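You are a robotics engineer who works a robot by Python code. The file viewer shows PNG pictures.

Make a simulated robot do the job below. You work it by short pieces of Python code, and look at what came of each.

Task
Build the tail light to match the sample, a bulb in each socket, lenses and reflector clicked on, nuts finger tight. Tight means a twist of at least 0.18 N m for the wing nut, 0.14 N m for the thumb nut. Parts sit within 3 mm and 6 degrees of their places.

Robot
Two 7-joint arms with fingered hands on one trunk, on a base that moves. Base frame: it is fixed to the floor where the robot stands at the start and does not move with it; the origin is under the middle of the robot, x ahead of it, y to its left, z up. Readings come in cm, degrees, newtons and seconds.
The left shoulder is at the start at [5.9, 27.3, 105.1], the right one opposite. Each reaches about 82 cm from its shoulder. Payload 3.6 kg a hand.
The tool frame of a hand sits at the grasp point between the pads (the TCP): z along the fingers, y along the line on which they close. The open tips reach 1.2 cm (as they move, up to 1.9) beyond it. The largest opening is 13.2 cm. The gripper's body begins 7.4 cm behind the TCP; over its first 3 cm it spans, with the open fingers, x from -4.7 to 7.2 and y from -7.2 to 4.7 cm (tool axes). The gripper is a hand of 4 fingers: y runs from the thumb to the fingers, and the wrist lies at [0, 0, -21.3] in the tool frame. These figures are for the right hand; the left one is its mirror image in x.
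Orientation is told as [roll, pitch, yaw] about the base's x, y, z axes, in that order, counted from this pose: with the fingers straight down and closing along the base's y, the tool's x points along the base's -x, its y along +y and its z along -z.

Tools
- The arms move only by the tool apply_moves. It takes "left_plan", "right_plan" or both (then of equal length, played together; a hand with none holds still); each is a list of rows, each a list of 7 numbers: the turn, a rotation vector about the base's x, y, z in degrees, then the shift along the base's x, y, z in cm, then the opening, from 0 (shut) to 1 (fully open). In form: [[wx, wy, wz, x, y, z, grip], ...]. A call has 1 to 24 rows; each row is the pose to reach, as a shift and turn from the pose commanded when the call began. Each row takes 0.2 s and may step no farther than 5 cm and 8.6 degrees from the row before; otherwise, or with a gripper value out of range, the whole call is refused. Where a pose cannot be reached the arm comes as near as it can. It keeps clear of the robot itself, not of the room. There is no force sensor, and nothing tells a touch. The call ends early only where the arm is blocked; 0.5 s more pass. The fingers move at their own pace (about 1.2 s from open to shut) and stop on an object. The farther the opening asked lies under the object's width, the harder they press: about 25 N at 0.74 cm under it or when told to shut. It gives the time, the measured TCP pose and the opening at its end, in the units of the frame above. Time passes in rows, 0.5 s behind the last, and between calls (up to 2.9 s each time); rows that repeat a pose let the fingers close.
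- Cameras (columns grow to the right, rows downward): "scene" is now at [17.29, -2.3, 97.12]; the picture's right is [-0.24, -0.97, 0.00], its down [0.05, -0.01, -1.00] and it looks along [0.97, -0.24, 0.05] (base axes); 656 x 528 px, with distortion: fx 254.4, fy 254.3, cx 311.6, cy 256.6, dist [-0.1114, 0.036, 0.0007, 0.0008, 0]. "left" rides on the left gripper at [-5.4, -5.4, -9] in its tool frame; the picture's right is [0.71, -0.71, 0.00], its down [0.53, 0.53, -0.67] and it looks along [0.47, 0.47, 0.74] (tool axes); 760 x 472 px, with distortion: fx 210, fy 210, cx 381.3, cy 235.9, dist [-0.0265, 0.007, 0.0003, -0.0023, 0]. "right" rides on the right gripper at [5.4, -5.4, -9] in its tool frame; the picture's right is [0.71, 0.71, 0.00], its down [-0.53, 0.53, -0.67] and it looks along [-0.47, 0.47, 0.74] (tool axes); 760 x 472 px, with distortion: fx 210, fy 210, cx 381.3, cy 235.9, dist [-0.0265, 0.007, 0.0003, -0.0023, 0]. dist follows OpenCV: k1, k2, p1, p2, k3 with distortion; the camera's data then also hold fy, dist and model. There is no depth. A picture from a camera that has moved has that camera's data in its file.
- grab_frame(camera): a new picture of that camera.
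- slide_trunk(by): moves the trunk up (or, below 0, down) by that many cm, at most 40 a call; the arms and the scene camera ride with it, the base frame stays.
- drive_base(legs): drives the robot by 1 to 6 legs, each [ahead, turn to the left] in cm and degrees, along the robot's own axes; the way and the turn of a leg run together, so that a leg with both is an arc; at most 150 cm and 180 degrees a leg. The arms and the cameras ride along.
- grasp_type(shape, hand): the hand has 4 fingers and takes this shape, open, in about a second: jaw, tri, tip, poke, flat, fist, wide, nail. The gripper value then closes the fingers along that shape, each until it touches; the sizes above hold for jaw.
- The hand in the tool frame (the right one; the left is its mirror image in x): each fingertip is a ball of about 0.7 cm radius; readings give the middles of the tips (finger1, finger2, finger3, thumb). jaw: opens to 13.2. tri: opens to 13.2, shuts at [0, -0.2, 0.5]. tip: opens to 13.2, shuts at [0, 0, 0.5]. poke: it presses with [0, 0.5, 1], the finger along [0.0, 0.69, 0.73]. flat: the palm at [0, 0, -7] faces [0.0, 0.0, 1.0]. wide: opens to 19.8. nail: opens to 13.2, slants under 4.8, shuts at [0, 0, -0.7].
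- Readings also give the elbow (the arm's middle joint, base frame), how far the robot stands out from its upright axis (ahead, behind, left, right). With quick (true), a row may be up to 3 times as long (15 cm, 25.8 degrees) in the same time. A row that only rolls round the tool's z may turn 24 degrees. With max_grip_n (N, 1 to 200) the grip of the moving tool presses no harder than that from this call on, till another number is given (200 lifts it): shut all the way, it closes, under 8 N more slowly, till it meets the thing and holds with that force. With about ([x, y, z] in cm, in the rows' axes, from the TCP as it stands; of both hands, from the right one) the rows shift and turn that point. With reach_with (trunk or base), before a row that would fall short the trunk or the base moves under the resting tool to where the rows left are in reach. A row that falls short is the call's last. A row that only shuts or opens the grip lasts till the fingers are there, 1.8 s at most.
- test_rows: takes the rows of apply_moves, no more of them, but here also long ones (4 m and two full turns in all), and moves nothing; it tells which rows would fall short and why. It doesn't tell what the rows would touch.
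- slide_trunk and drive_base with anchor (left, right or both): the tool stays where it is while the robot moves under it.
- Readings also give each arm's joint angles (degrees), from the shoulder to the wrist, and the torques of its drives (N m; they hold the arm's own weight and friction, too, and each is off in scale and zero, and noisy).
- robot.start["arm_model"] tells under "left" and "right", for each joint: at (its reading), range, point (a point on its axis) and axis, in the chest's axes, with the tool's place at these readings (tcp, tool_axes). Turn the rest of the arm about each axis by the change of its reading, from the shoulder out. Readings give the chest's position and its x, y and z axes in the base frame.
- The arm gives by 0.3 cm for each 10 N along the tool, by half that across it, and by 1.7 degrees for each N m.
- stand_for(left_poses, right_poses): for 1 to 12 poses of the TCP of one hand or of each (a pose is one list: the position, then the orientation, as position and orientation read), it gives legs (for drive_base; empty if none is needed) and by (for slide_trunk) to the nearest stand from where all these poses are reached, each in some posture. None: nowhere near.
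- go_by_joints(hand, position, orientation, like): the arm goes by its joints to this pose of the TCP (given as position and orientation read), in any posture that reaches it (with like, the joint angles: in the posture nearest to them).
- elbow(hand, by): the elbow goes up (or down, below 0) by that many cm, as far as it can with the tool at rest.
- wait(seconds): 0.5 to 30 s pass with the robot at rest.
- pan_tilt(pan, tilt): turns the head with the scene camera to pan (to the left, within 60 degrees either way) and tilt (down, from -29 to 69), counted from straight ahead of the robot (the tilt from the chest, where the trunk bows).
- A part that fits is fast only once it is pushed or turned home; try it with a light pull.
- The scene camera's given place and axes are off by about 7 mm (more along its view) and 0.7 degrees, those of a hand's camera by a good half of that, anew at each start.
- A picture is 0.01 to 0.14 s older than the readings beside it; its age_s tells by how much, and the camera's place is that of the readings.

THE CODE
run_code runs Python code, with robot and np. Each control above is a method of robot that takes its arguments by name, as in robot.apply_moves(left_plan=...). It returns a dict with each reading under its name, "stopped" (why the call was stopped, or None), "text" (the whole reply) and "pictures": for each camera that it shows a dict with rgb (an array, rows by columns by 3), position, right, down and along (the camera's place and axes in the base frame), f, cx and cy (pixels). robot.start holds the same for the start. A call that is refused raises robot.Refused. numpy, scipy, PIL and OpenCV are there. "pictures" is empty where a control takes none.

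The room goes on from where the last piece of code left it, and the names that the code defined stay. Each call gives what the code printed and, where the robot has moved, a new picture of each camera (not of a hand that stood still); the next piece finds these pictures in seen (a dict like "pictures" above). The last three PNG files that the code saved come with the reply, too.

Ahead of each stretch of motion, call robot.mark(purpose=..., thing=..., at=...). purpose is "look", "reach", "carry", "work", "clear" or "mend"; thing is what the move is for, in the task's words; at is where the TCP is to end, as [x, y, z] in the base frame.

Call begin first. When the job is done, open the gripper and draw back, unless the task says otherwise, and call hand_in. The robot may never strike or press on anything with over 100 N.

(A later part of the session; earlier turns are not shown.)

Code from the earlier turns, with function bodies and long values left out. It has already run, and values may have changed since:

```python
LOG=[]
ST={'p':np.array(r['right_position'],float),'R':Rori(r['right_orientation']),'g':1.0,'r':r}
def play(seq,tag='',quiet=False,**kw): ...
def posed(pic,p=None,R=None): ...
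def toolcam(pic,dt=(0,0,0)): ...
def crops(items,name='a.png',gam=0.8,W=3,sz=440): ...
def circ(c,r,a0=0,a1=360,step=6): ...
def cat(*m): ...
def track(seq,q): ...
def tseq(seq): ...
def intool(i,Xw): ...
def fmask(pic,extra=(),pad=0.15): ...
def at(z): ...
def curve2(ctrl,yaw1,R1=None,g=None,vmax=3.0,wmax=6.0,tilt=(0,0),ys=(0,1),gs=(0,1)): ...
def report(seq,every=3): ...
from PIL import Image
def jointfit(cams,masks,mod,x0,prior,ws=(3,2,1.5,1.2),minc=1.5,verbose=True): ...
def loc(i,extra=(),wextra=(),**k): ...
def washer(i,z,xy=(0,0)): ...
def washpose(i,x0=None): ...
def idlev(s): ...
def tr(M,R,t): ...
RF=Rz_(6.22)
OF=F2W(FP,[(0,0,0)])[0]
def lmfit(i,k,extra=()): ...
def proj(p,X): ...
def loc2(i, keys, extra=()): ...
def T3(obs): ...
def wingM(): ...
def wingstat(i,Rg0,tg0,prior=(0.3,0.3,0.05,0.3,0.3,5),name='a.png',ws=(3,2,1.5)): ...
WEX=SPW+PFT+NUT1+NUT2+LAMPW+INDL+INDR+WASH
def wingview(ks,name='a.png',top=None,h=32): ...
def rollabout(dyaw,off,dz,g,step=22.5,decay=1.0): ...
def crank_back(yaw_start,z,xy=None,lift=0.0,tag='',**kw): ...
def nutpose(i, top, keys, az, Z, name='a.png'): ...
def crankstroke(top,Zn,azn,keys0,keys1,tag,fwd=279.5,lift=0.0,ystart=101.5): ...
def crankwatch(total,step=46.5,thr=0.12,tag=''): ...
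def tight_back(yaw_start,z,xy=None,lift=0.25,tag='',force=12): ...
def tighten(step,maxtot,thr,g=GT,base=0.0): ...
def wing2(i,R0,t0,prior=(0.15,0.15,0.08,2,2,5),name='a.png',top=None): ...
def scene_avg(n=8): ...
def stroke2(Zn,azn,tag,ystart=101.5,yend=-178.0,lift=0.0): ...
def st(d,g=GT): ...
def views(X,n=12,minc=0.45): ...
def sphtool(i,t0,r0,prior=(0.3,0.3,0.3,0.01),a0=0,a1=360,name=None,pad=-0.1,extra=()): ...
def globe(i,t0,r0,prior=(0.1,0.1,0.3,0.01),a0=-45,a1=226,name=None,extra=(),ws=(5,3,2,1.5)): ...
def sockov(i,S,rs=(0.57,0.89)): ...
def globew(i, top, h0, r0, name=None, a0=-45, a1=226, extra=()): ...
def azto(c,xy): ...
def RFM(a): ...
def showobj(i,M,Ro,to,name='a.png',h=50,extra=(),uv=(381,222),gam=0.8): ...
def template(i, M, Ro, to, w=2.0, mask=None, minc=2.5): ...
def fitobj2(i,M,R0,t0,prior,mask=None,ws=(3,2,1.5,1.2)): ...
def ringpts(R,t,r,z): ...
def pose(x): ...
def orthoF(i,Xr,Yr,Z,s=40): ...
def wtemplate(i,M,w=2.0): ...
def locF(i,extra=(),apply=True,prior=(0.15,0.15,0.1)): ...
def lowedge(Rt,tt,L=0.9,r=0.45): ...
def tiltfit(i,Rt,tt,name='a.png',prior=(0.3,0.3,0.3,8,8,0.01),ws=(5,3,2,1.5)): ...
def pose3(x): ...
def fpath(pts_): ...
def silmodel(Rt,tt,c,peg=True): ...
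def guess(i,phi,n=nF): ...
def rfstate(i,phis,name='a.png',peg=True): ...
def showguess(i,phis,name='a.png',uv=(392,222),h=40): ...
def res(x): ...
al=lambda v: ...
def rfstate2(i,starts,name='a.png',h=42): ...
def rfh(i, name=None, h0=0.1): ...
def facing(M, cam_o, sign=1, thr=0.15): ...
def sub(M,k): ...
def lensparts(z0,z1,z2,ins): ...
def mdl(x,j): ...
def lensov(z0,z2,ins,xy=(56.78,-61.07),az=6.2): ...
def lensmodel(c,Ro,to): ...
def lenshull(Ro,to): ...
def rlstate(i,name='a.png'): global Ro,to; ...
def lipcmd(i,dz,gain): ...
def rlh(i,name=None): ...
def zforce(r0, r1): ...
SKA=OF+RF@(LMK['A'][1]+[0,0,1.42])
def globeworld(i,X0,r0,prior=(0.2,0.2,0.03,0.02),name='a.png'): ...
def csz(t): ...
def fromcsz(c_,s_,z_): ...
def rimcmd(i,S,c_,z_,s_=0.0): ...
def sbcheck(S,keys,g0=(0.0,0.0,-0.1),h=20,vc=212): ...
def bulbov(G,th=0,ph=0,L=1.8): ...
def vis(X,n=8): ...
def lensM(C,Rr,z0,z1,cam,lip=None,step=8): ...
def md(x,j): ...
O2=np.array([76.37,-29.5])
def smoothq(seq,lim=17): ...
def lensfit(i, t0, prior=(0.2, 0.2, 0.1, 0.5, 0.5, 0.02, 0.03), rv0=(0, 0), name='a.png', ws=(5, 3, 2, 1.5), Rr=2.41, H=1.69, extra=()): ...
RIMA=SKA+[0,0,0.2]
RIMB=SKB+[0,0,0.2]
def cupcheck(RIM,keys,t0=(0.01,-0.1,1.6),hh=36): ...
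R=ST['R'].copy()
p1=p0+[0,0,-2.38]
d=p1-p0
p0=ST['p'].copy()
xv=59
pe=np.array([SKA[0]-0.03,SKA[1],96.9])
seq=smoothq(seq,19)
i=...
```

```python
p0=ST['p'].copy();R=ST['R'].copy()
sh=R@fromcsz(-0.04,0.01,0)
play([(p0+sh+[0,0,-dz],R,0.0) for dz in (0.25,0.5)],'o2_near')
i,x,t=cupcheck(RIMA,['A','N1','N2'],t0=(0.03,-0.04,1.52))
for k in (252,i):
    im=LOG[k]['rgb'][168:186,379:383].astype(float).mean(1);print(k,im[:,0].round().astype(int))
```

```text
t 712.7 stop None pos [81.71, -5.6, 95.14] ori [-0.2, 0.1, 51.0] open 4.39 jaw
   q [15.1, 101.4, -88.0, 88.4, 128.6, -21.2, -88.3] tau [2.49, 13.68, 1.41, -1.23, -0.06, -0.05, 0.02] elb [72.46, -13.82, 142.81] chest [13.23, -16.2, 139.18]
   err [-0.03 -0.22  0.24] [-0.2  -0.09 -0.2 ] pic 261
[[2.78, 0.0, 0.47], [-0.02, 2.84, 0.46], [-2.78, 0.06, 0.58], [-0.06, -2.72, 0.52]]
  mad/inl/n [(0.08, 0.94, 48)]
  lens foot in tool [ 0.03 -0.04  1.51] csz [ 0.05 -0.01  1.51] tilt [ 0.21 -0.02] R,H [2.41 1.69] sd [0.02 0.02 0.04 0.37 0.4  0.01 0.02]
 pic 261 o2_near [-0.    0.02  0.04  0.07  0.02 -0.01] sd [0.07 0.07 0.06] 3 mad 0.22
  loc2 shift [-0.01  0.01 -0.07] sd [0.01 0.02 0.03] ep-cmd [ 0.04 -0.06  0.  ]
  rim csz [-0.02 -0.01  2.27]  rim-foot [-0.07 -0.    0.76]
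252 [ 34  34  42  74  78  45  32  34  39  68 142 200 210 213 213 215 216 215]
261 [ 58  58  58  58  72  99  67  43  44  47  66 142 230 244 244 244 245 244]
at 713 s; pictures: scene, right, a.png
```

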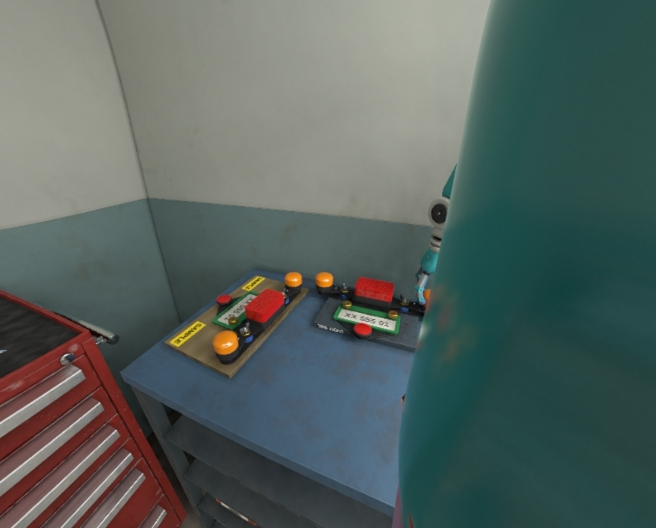

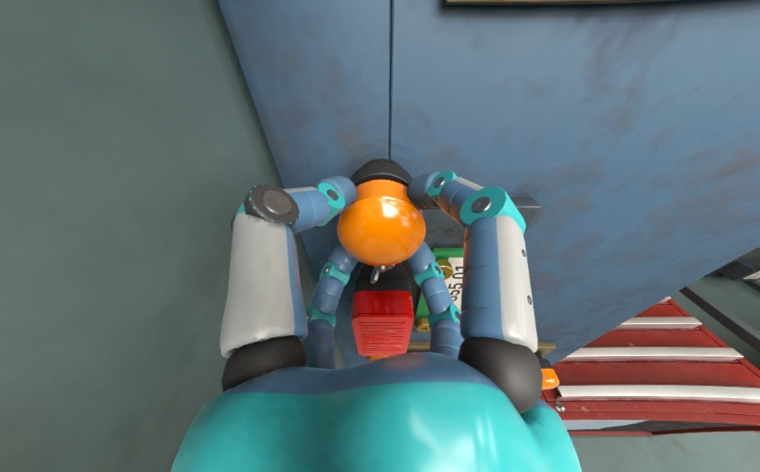

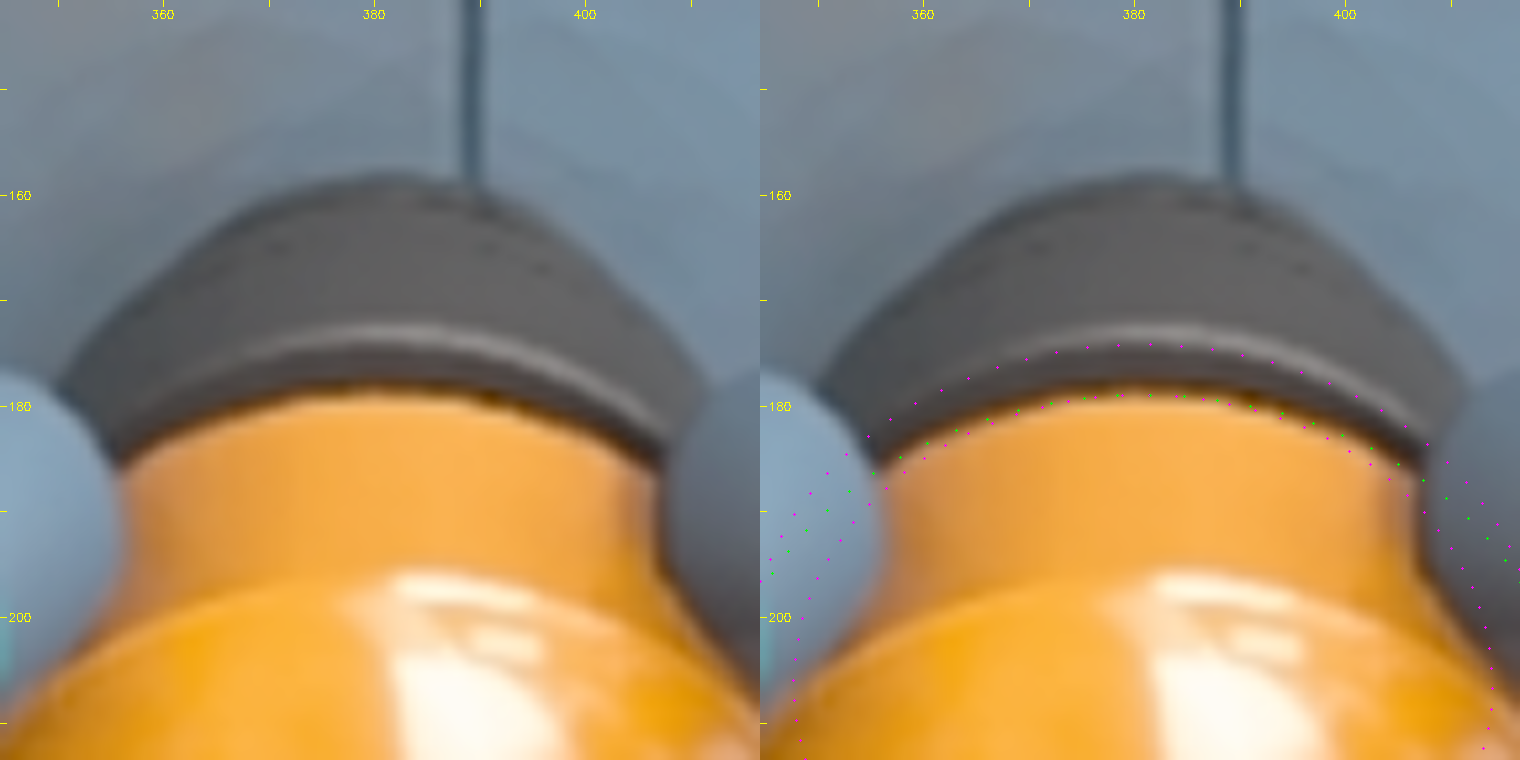

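```python
p0=ST['p'].copy();R=ST['R'].copy()
sh=R@fromcsz(-0.04,0.0,0)
play([(p0+sh+[0,0,-dz],R,0.0) for dz in (0.1,0.24,0.4,0.58)],'o2_in')
i,x,t=cupcheck(RIMA,['A','N1','N2'],t0=(0.03,-0.04,1.52))
print(zforce(LOG[i-1]['r'],LOG[i]['r']))
for k in (253,i):
    im=LOG[k]['rgb'][168:186,379:383].astype(float).mean(1);print(k,im[:,0].round().astype(int))
```

```text
t 714.0 stop None pos [81.83, -5.56, 94.56] ori [-0.1, 0.1, 51.2] open 4.39 jaw
   q [15.0, 100.4, -88.1, 87.7, 128.2, -20.9, -87.9] tau [3.04, 12.78, 1.88, -0.88, 0.02, -0.08, 0.02] elb [72.83, -13.56, 142.56] chest [13.27, -16.21, 139.18]
   err [ 0.1  -0.22  0.24] [-0.14 -0.02  0.  ] pic 262
[[2.78, 0.0, 0.47], [-0.02, 2.84, 0.46], [-2.78, 0.06, 0.58], [-0.06, -2.72, 0.52]]
  mad/inl/n [(0.14, 0.9, 49)]
  lens foot in tool [-0.06  0.01  1.58] csz [-0.05 -0.04  1.58] tilt [-1.27 -2.82] R,H [2.41 1.86] sd [0.03 0.03 0.06 0.5  0.5  0.01 0.03]
 pic 262 o2_in [-0.01  0.01  0.03  0.05  0.02  0.01] sd [0.07 0.07 0.06] 3 mad 0.26
  loc2 shift [-0.   -0.01 -0.03] sd [0.03 0.04 0.03] ep-cmd [ 0.04 -0.07  0.04]
  rim csz [ 0.01 -0.01  1.73]  rim-foot [0.06 0.03 0.15]
[-1.   0.7 -0.1]
253 [ 33  34  36  36  36  42  71  79  45  56 122 184 200 206 206 208 209 209]
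262 [ 56  58  58  58  58  58  58  60  81 106 102 175 236 244 244 244 244 244]
at 714 s; pictures: scene, right, a.png
```

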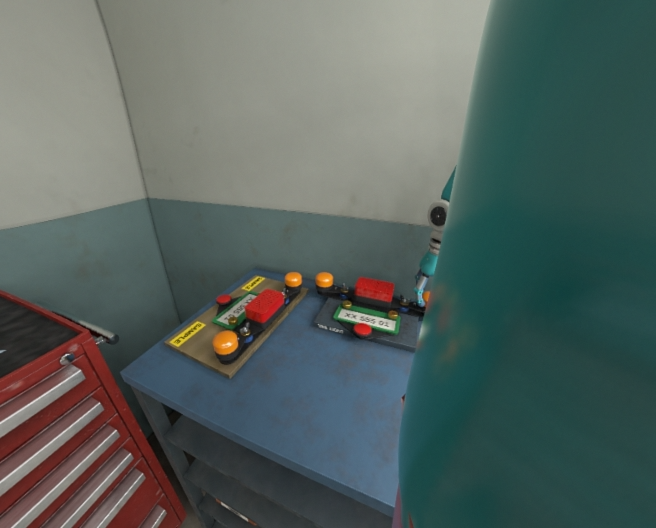

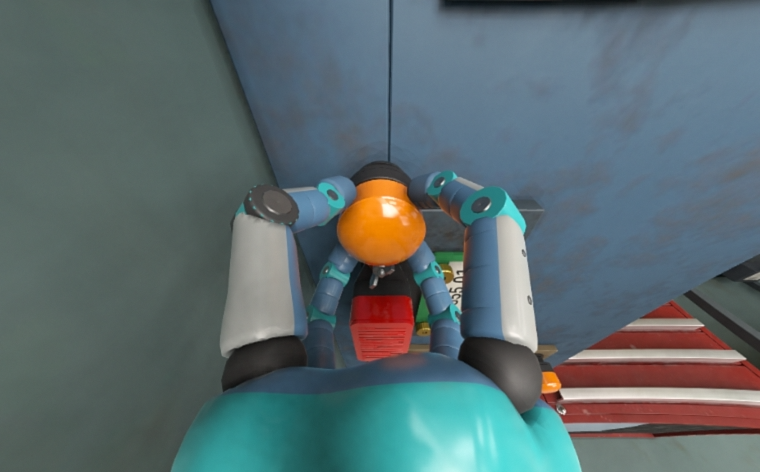

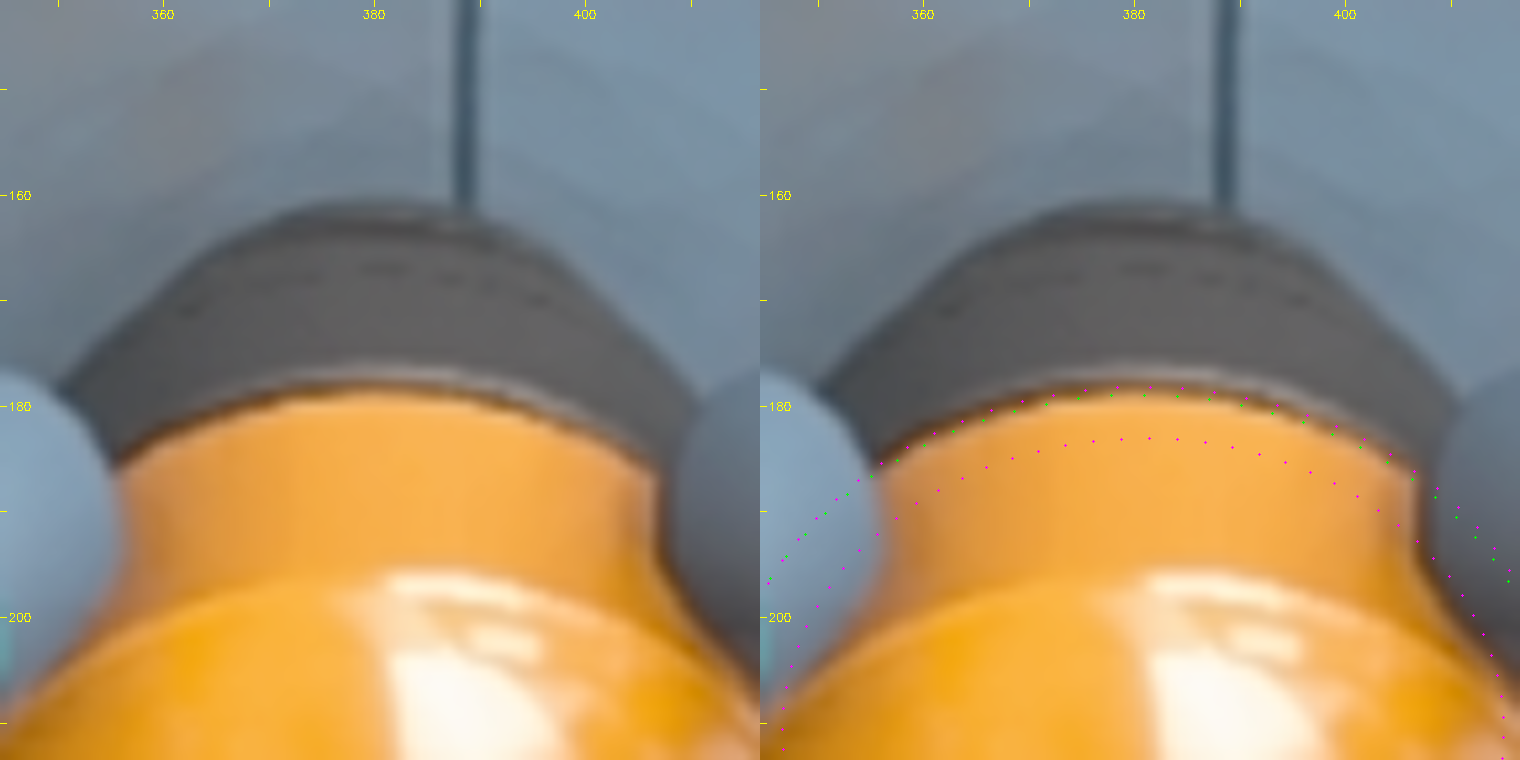

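```python
p0=ST['p'].copy();R=ST['R'].copy()
robot.mark(purpose='work',thing='second orange lens',at=[float(p0[0]),float(p0[1]),float(p0[2]-0.9)])
play([(p0+[0,0,-dz],R,0.0) for dz in (0.15,0.3,0.45,0.6,0.75,0.9)],'o2_press')
i=len(LOG)-1;print(ST['r']['right_fingertips'])
print(zforce(LOG[261]['r'],LOG[i]['r']))
crops([(LOG[k],(381,178),36) for k in (262,i)],'a.png',W=2,sz=700,gam=0.65)
for k in (262,i):
    im=LOG[k]['rgb'][158:190,379:383].astype(float).mean(1);print(k,im[:,0].round().astype(int),'\n   ',im[:,2].round().astype(int))
```

```text
t 715.8 stop None pos [81.74, -5.47, 94.21] ori [-0.3, -0.1, 51.0] open 4.46 jaw
   q [14.7, 99.3, -87.9, 86.6, 128.2, -20.8, -88.0] tau [1.36, 9.39, 1.64, -0.73, 0.17, 0.08, -0.07] elb [72.6, -13.72, 141.79] chest [13.14, -16.39, 139.09]
   err [ 0.01 -0.13  0.79] [-0.11 -0.3  -0.2 ] pic 263
[[2.78, 0.0, 0.47], [-0.02, 2.84, 0.46], [-2.75, 0.0, 0.38], [-0.06, -2.72, 0.52]]
[-0.3  1.3 -8.7]
262 [ 73  74  67  54  52  41  46  55  56  51  56  58  58  58  58  58  58  60  81 106 102 175 236 244 244 244 244 244 245 244 244 244] 
    [104 102  88  66  56  41  46  56  56  51  56  57  57  57  58  57  56  57  74  82  37  50  62  48  43  42  42  42  41  40  40  39]
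263 [ 74  71  72  73  75  71  51  48  42  42  52  56  54  42  56  58  58  58  58  58  59  60  81 152 219 241 245 246 247 247 246 246] 
    [107 104 104 106 105  95  65  53  42  42  53  56  55  42  56  58  57  57  57  57  56  50  48  69  75  54  41  39  39  39  38  37]
at 716 s; pictures: scene, right, a.png
```

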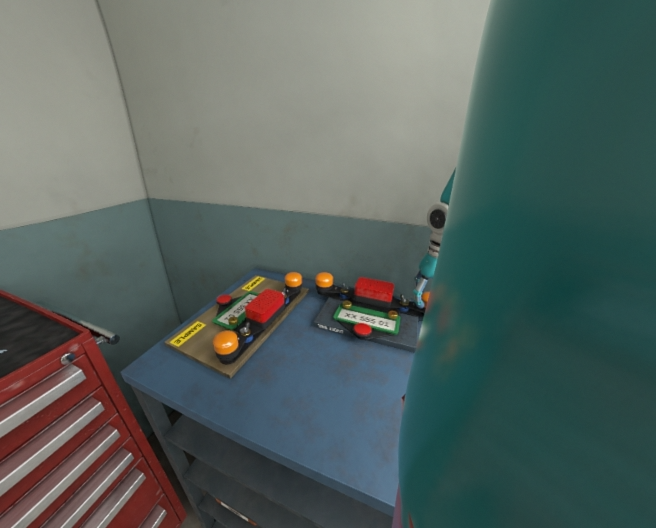

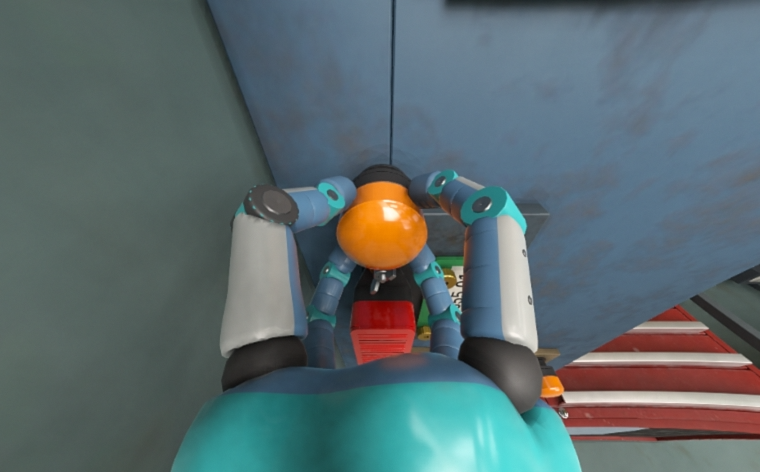

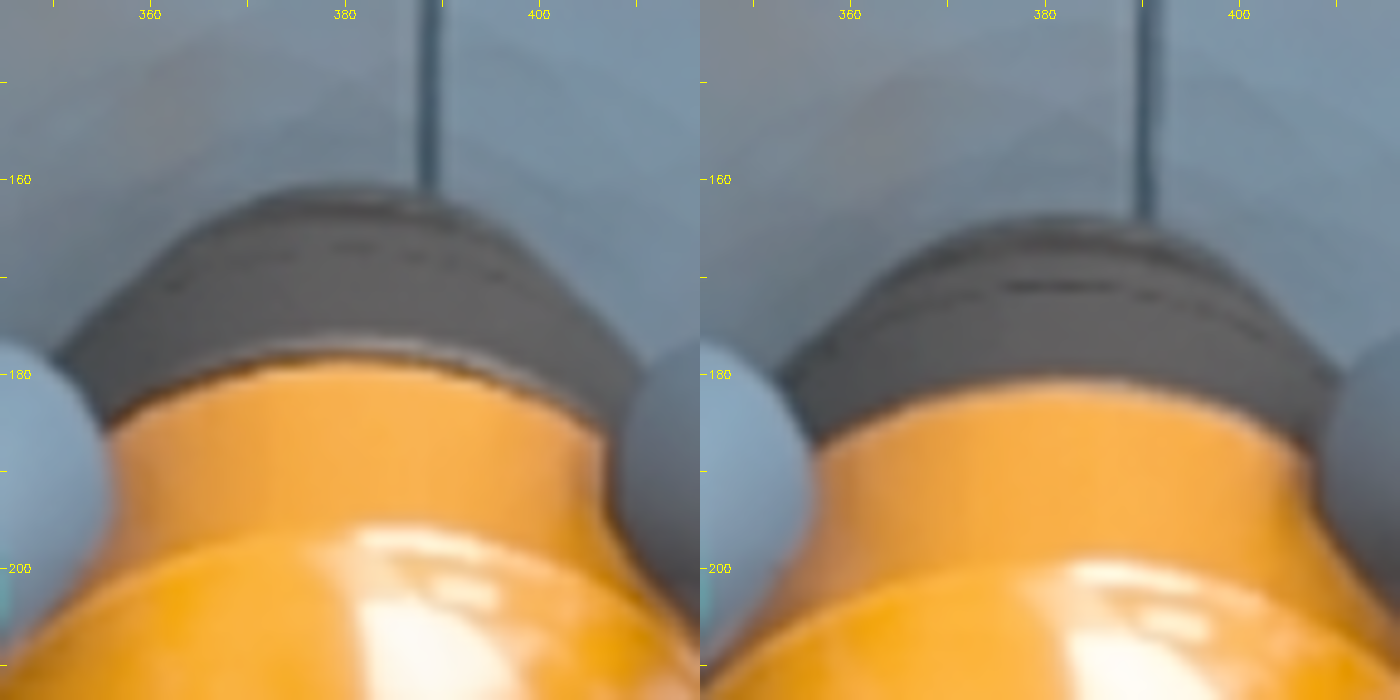

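```python
p0=ST['p'].copy();R=ST['R'].copy()
play([(p0+[0,0,dz],R,0.0) for dz in (0.3,0.5,0.65,0.8)],'o2_pull')
i=len(LOG)-1;print(ST['r']['right_fingertips'])
print(zforce(LOG[261]['r'],LOG[i]['r']))
crops([(LOG[k],(381,178),36) for k in (263,i)],'a.png',W=2,sz=700,gam=0.65)
for k in (263,i):
    im=LOG[k]['rgb'][158:190,379:383].astype(float).mean(1);print(k,im[:,0].round().astype(int),'\n   ',im[:,2].round().astype(int))
```

```text
t 717.1 stop None pos [81.89, -5.57, 94.3] ori [0.0, 0.1, 51.2] open 4.43 jaw
   q [14.6, 99.9, -87.7, 87.3, 128.1, -20.8, -88.0] tau [2.34, 13.8, 2.35, -0.54, 0.26, -0.36, -0.05] elb [72.47, -13.73, 142.16] chest [13.33, -16.34, 139.24]
   err [ 0.16 -0.23  0.08] [-0.08  0.06 -0.  ] pic 264
[[2.78, 0.0, 0.47], [-0.02, 2.84, 0.46], [-2.74, 0.0, 0.51], [-0.06, -2.72, 0.52]]
[-2.9  0.4  4.5]
263 [ 74  71  72  73  75  71  51  48  42  42  52  56  54  42  56  58  58  58  58  58  59  60  81 152 219 241 245 246 247 247 246 246] 
    [107 104 104 106 105  95  65  53  42  42  53  56  55  42  56  58  57  57  57  57  56  50  48  69  75  54  41  39  39  39  38  37]
264 [ 72  72  73  76  76  50  48  49  49  56  57  56  56  56  58  58  58  59  59  59  67 111 173 229 242 244 245 245 245 245 244 245] 
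    [104 105 107 109 101  65  54  50  49  56  57  56  56  56  56  57  56  57  57  55  54  69  77  76  53  44  43  43  42  43  42  42]
at 717 s; pictures: scene, a.png
```

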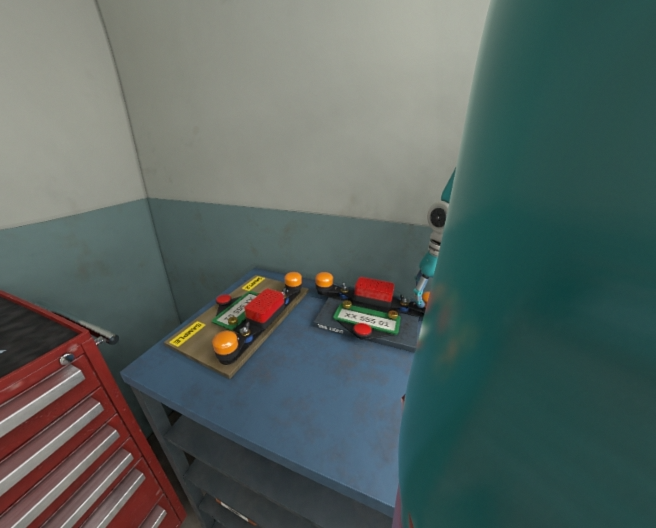

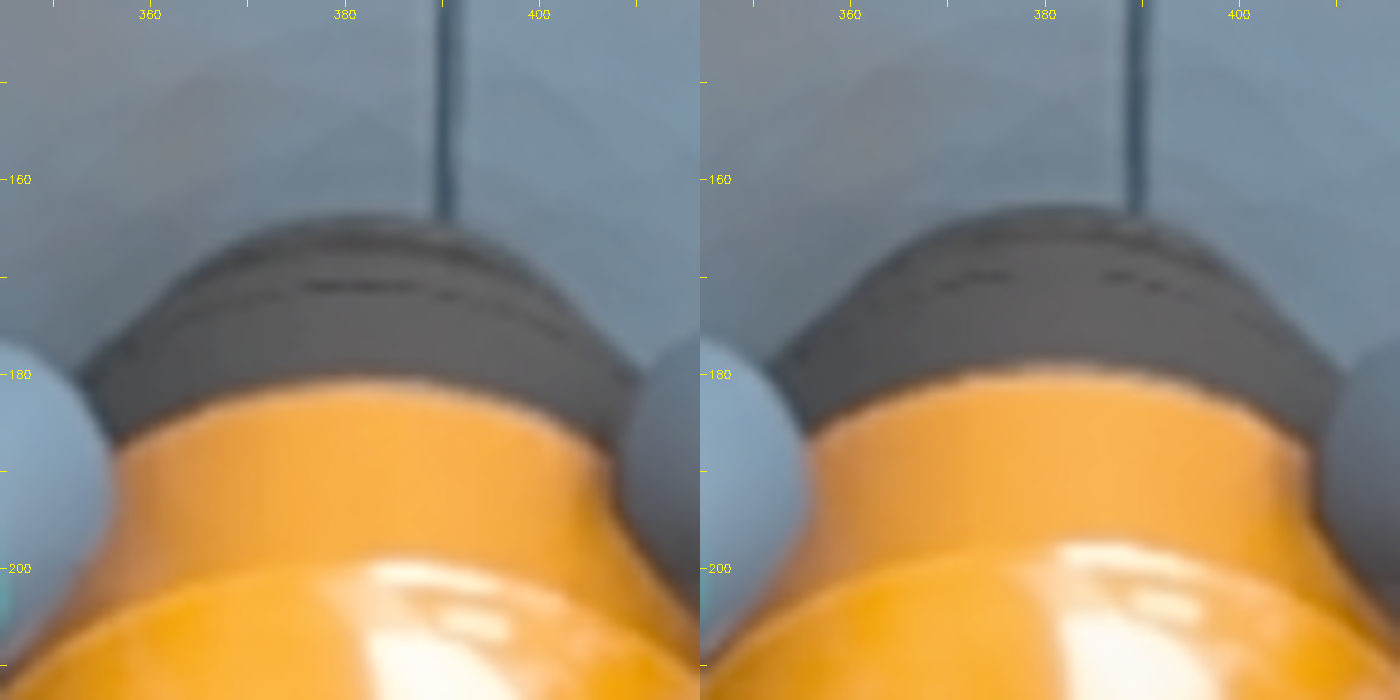

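```python
p0=ST['p'].copy();R=ST['R'].copy()
pe=np.array([71.0,-2.0,104.0])
robot.mark(purpose='clear',thing='second orange lens',at=[float(v) for v in pe])
play([(p0+[0,0,dz],R,g_) for dz,g_ in [(-0.15,.46),(-0.15,.46),(0.5,.46),(1.7,.46),(3.2,.5)]],'o2_rel')
i1=len(LOG)-1;p0=ST['p'].copy()
seq=curve2([(p0[0],p0[1],101),(77,-3,103.5),pe],0,g=1.0,vmax=3.0,gs=(0.25,0.9))
seq=smoothq(seq,17);report(seq)
if tseq(seq) is True: play(seq,'final')
crops([(LOG[i1],(381,200),62),(LOG[i1],(381,290),70),(LOG[239],(381,290),70)],'a.png',W=3,sz=520,gam=0.8)
Image.fromarray(LOG[-1]['rgb']).resize((1520,944),Image.BICUBIC).save('b.png')
```

```text
t 718.6 stop None pos [81.75, -5.41, 97.79] ori [-0.1, 0.0, 51.1] open 6.49 jaw
   q [14.9, 105.6, -86.5, 92.0, 128.1, -22.5, -87.6] tau [1.38, 14.06, 1.83, -1.62, 0.07, -0.15, -0.06] elb [72.65, -14.26, 145.12] chest [13.27, -16.17, 139.04]
   err [ 0.02 -0.07  0.37] [-0.06 -0.08 -0.1 ] pic 265
rows 6 test True maxstep [ 2.  4.  2.  6.  9.  1. 11.] wall [44.2 48. ] ikerr 0.00
[[ 15. 107. -86.  94. 127. -23. -86.   0.  72. -14. 146.]
 [ 18. 116. -82. 112. 103. -25. -57.   0.  71. -15. 150.]
 [ 18. 117. -78. 121.  89. -27. -40.   0.  71. -15. 151.]]
t 720.2 stop None pos [71.05, -2.06, 104.2] ori [-0.2, 0.0, 51.1] open 12.98 jaw
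   q [16.0, 117.7, -76.4, 120.7, 90.2, -27.2, -41.0] tau [2.41, 11.22, 2.09, -0.54, 0.09, -0.01, -0.06] elb [70.37, -15.83, 151.46] chest [13.27, -16.17, 139.04]
   err [ 0.05 -0.06  0.2 ] [-0.13 -0.16 -0.1 ] pic 266
at 720 s; pictures: scene, right, a.png, b.png
```

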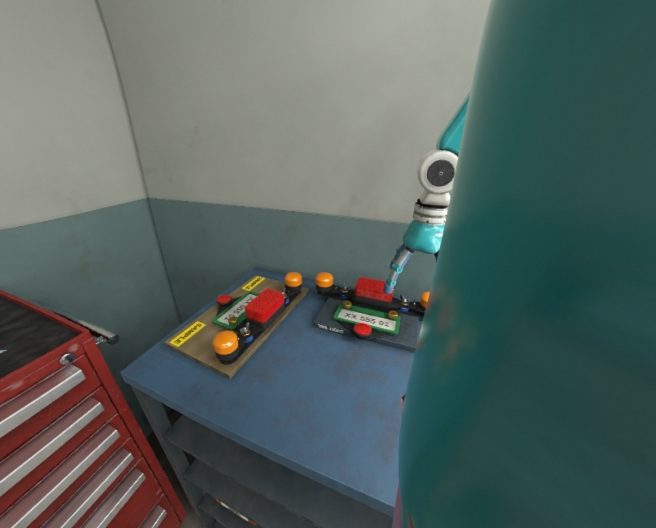

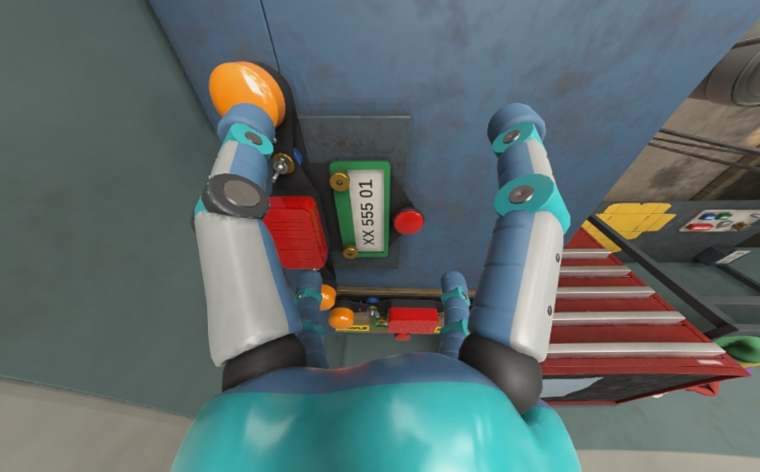

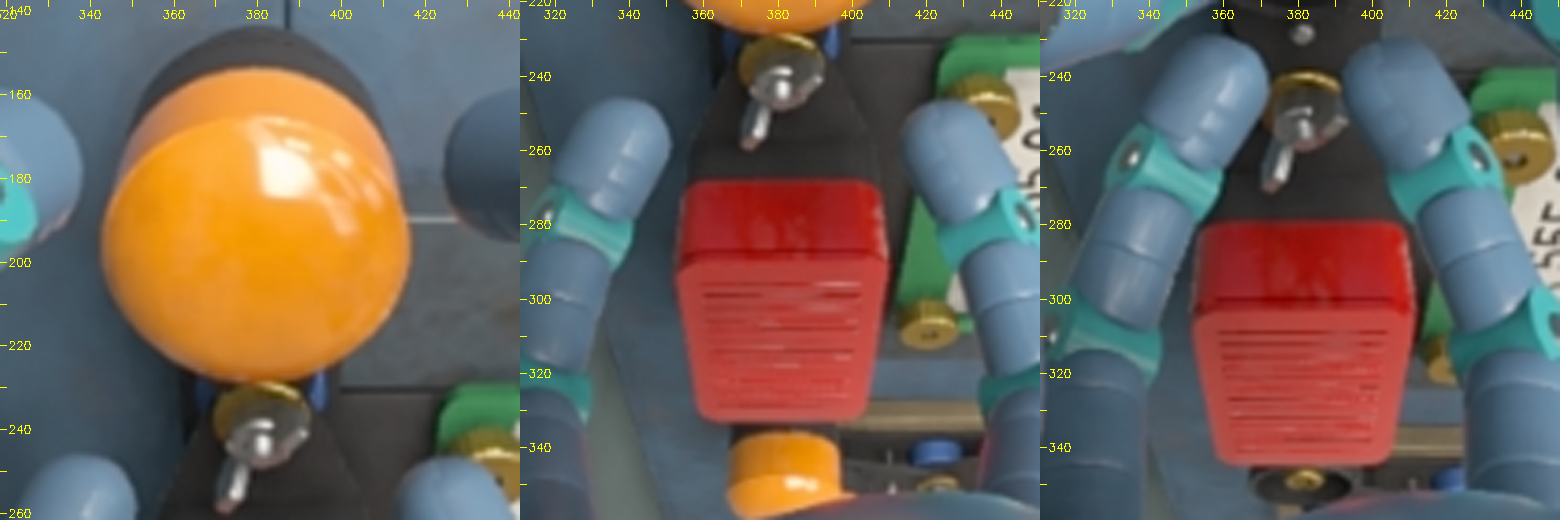

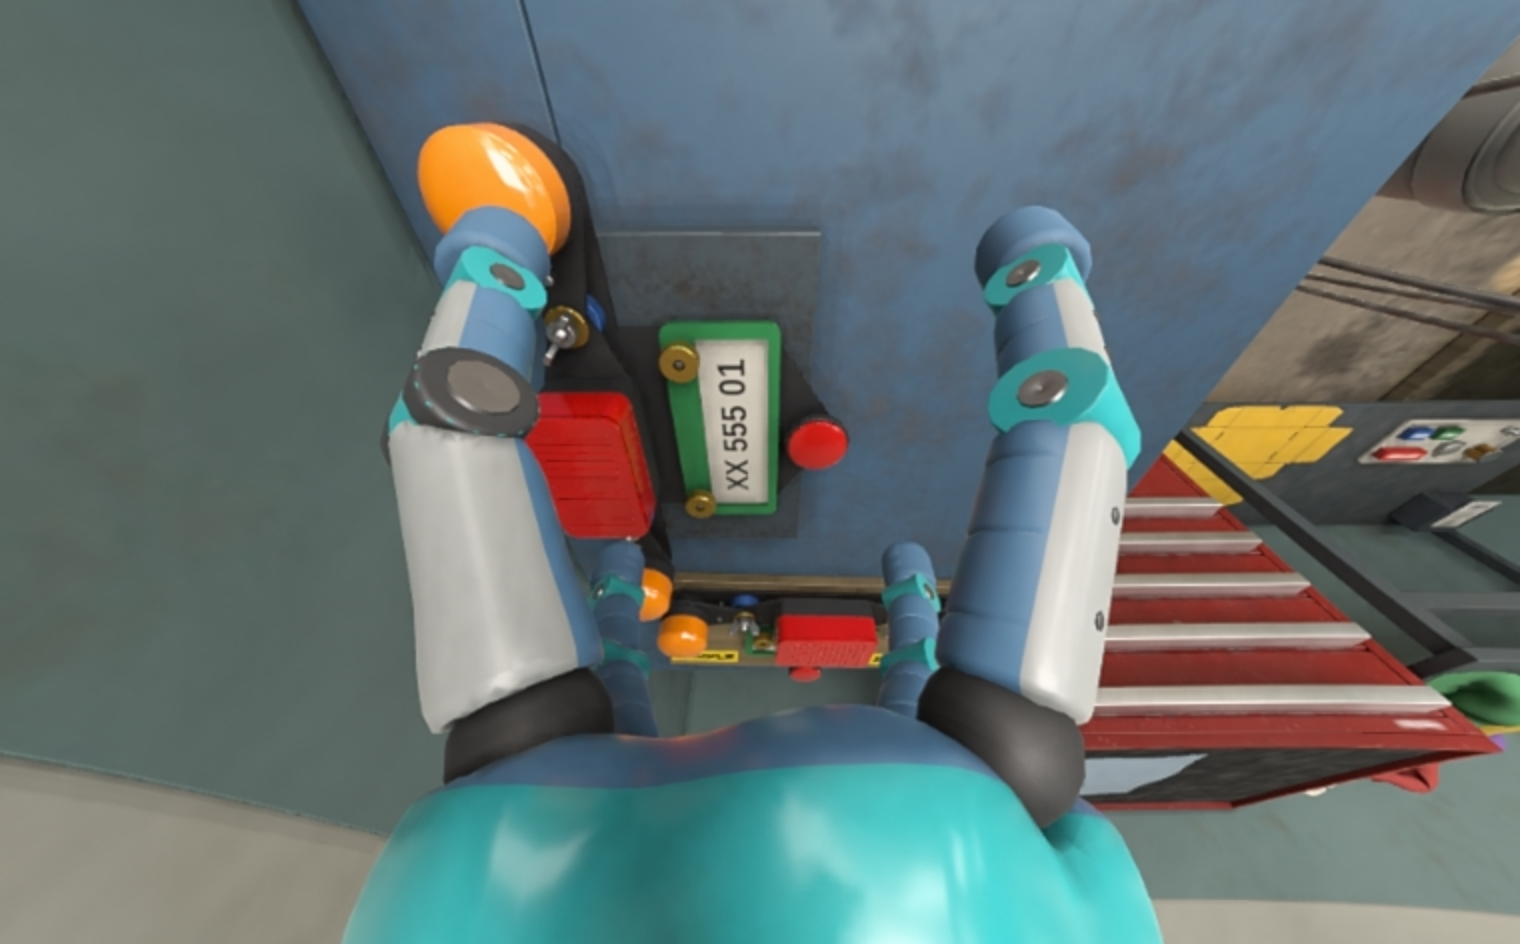

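```python
gs=[robot.grab_frame(camera='scene')['pictures']['scene'] for _ in range(8)]
im=np.clip(np.mean([g['rgb'].astype(float) for g in gs],0),0,255).astype(np.uint8)
Image.fromarray(im[255:385,160:440]).resize((1540,715),Image.LANCZOS).save('a.png')
def wn(k,Y):
    X=OF+RF@np.array([0,Y,3.0]);return (LOG[k],proj(posed(LOG[k]),X[None])[0],30)
crops([wn(244,8),wn(257,8),wn(175,8),wn(239,-8),wn(265,-8),wn(266,-8)],'b.png',W=3,sz=420,gam=0.8)
# lens places in the fixture frame
for k,RIM,keys in ((257,RIMB,['N1','N2']),(265,RIMA,['N1','N2']),(266,RIMA,['N1','N2'])):
    t=intool(k,RIM);hull=np.vstack([circ(t+[0,0,z],r_,0,360,15)[0] for z,r_ in [(-2.2,1.5),(-1.75,2.55),(0.05,2.55)]])
    loc(k,extra=[hull],wextra=WEX);t=intool(k,RIM)
    c=toolcam(LOG[k]);m=fmask(LOG[k],pad=0.2);M=circ((0,0,0),2.41,0,360,5);fb=facing(M,c['position']-t,1,0.2)
    x,sd=jointfit([c],[m],lambda x,j:tr(cat(circ((0,0,-1.72),2.41,0,360,5),sub(M,fb)),np.eye(3),x),t,[0.2,0.2,0.06],ws=(4,3,2,1.5))
    print(k,'lens foot in fixture frame',(RF.T@(LOG[k]['ep']+LOG[k]['eR']@x-OF)).round(2))
print(ST['r']['right_position'],ST['r']['right_opening'],ST['r']['left_position'],ST['r']['left_opening'])
```

```text
pic 257 o1_rel [-0.02 -0.04 -0.01 -0.05 -0.    0.03] sd [0.02 0.02 0.04] 53 mad 0.19
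  mad/inl/n [(0.23, 0.8, 85)]
257 lens foot in fixture frame [-0.1  14.01  3.  ]
 pic 265 o2_rel [-0.06  0.05  0.04  0.01  0.03  0.08] sd [0.04 0.06 0.05] 21 mad 0.26
  mad/inl/n [(0.15, 0.86, 94)]
265 lens foot in fixture frame [  0.06 -13.95   3.06]
 pic 266 final [ 0.02  0.    0.06  0.04 -0.04  0.09] sd [0.03 0.02 0.04] 137 mad 0.24
  mad/inl/n [(0.11, 0.99, 70)]
266 lens foot in fixture frame [  0.1  -13.99   2.93]
[71.05, -2.06, 104.2] 12.98 [14.56, 25.53, 150.39] 13.18
at 720 s; pictures: a.png, b.png
```

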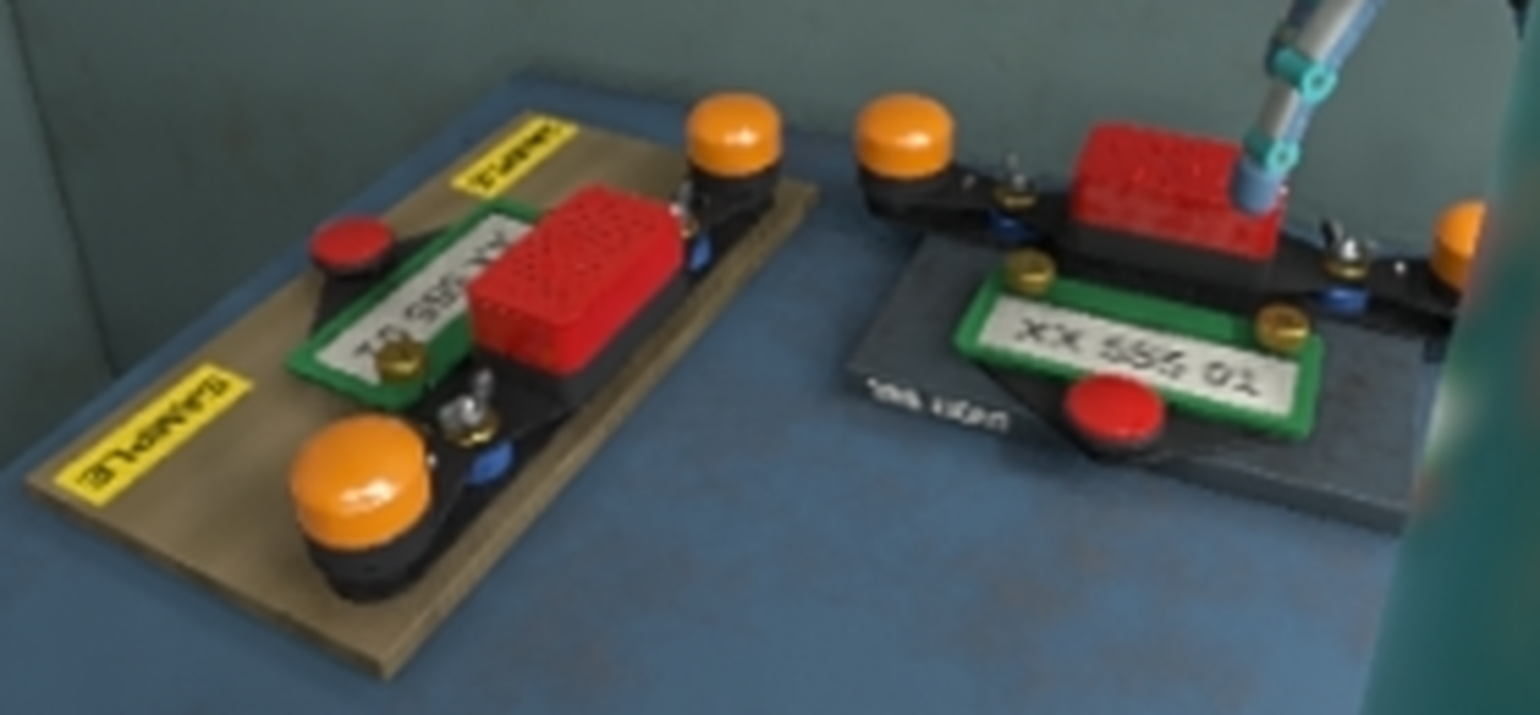

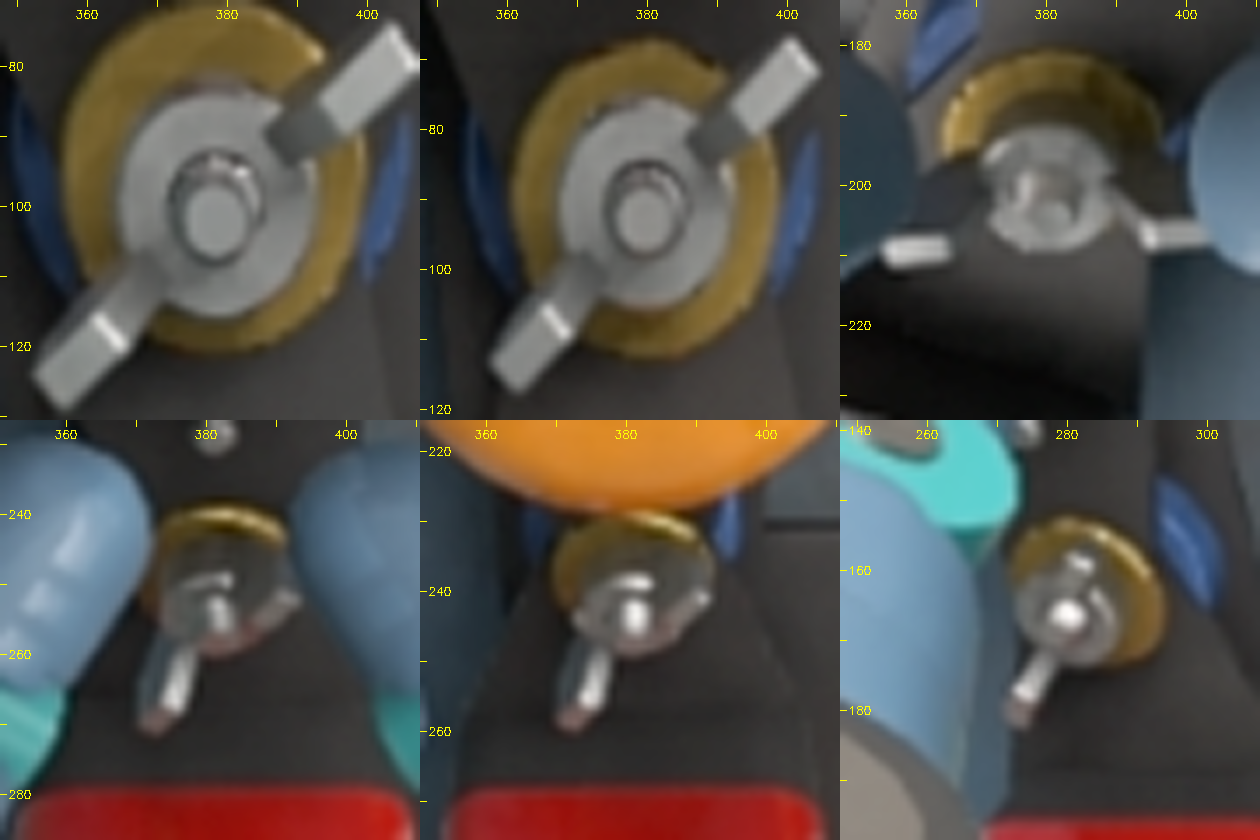

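Request:
hand_in()

```text
Handed in.
```

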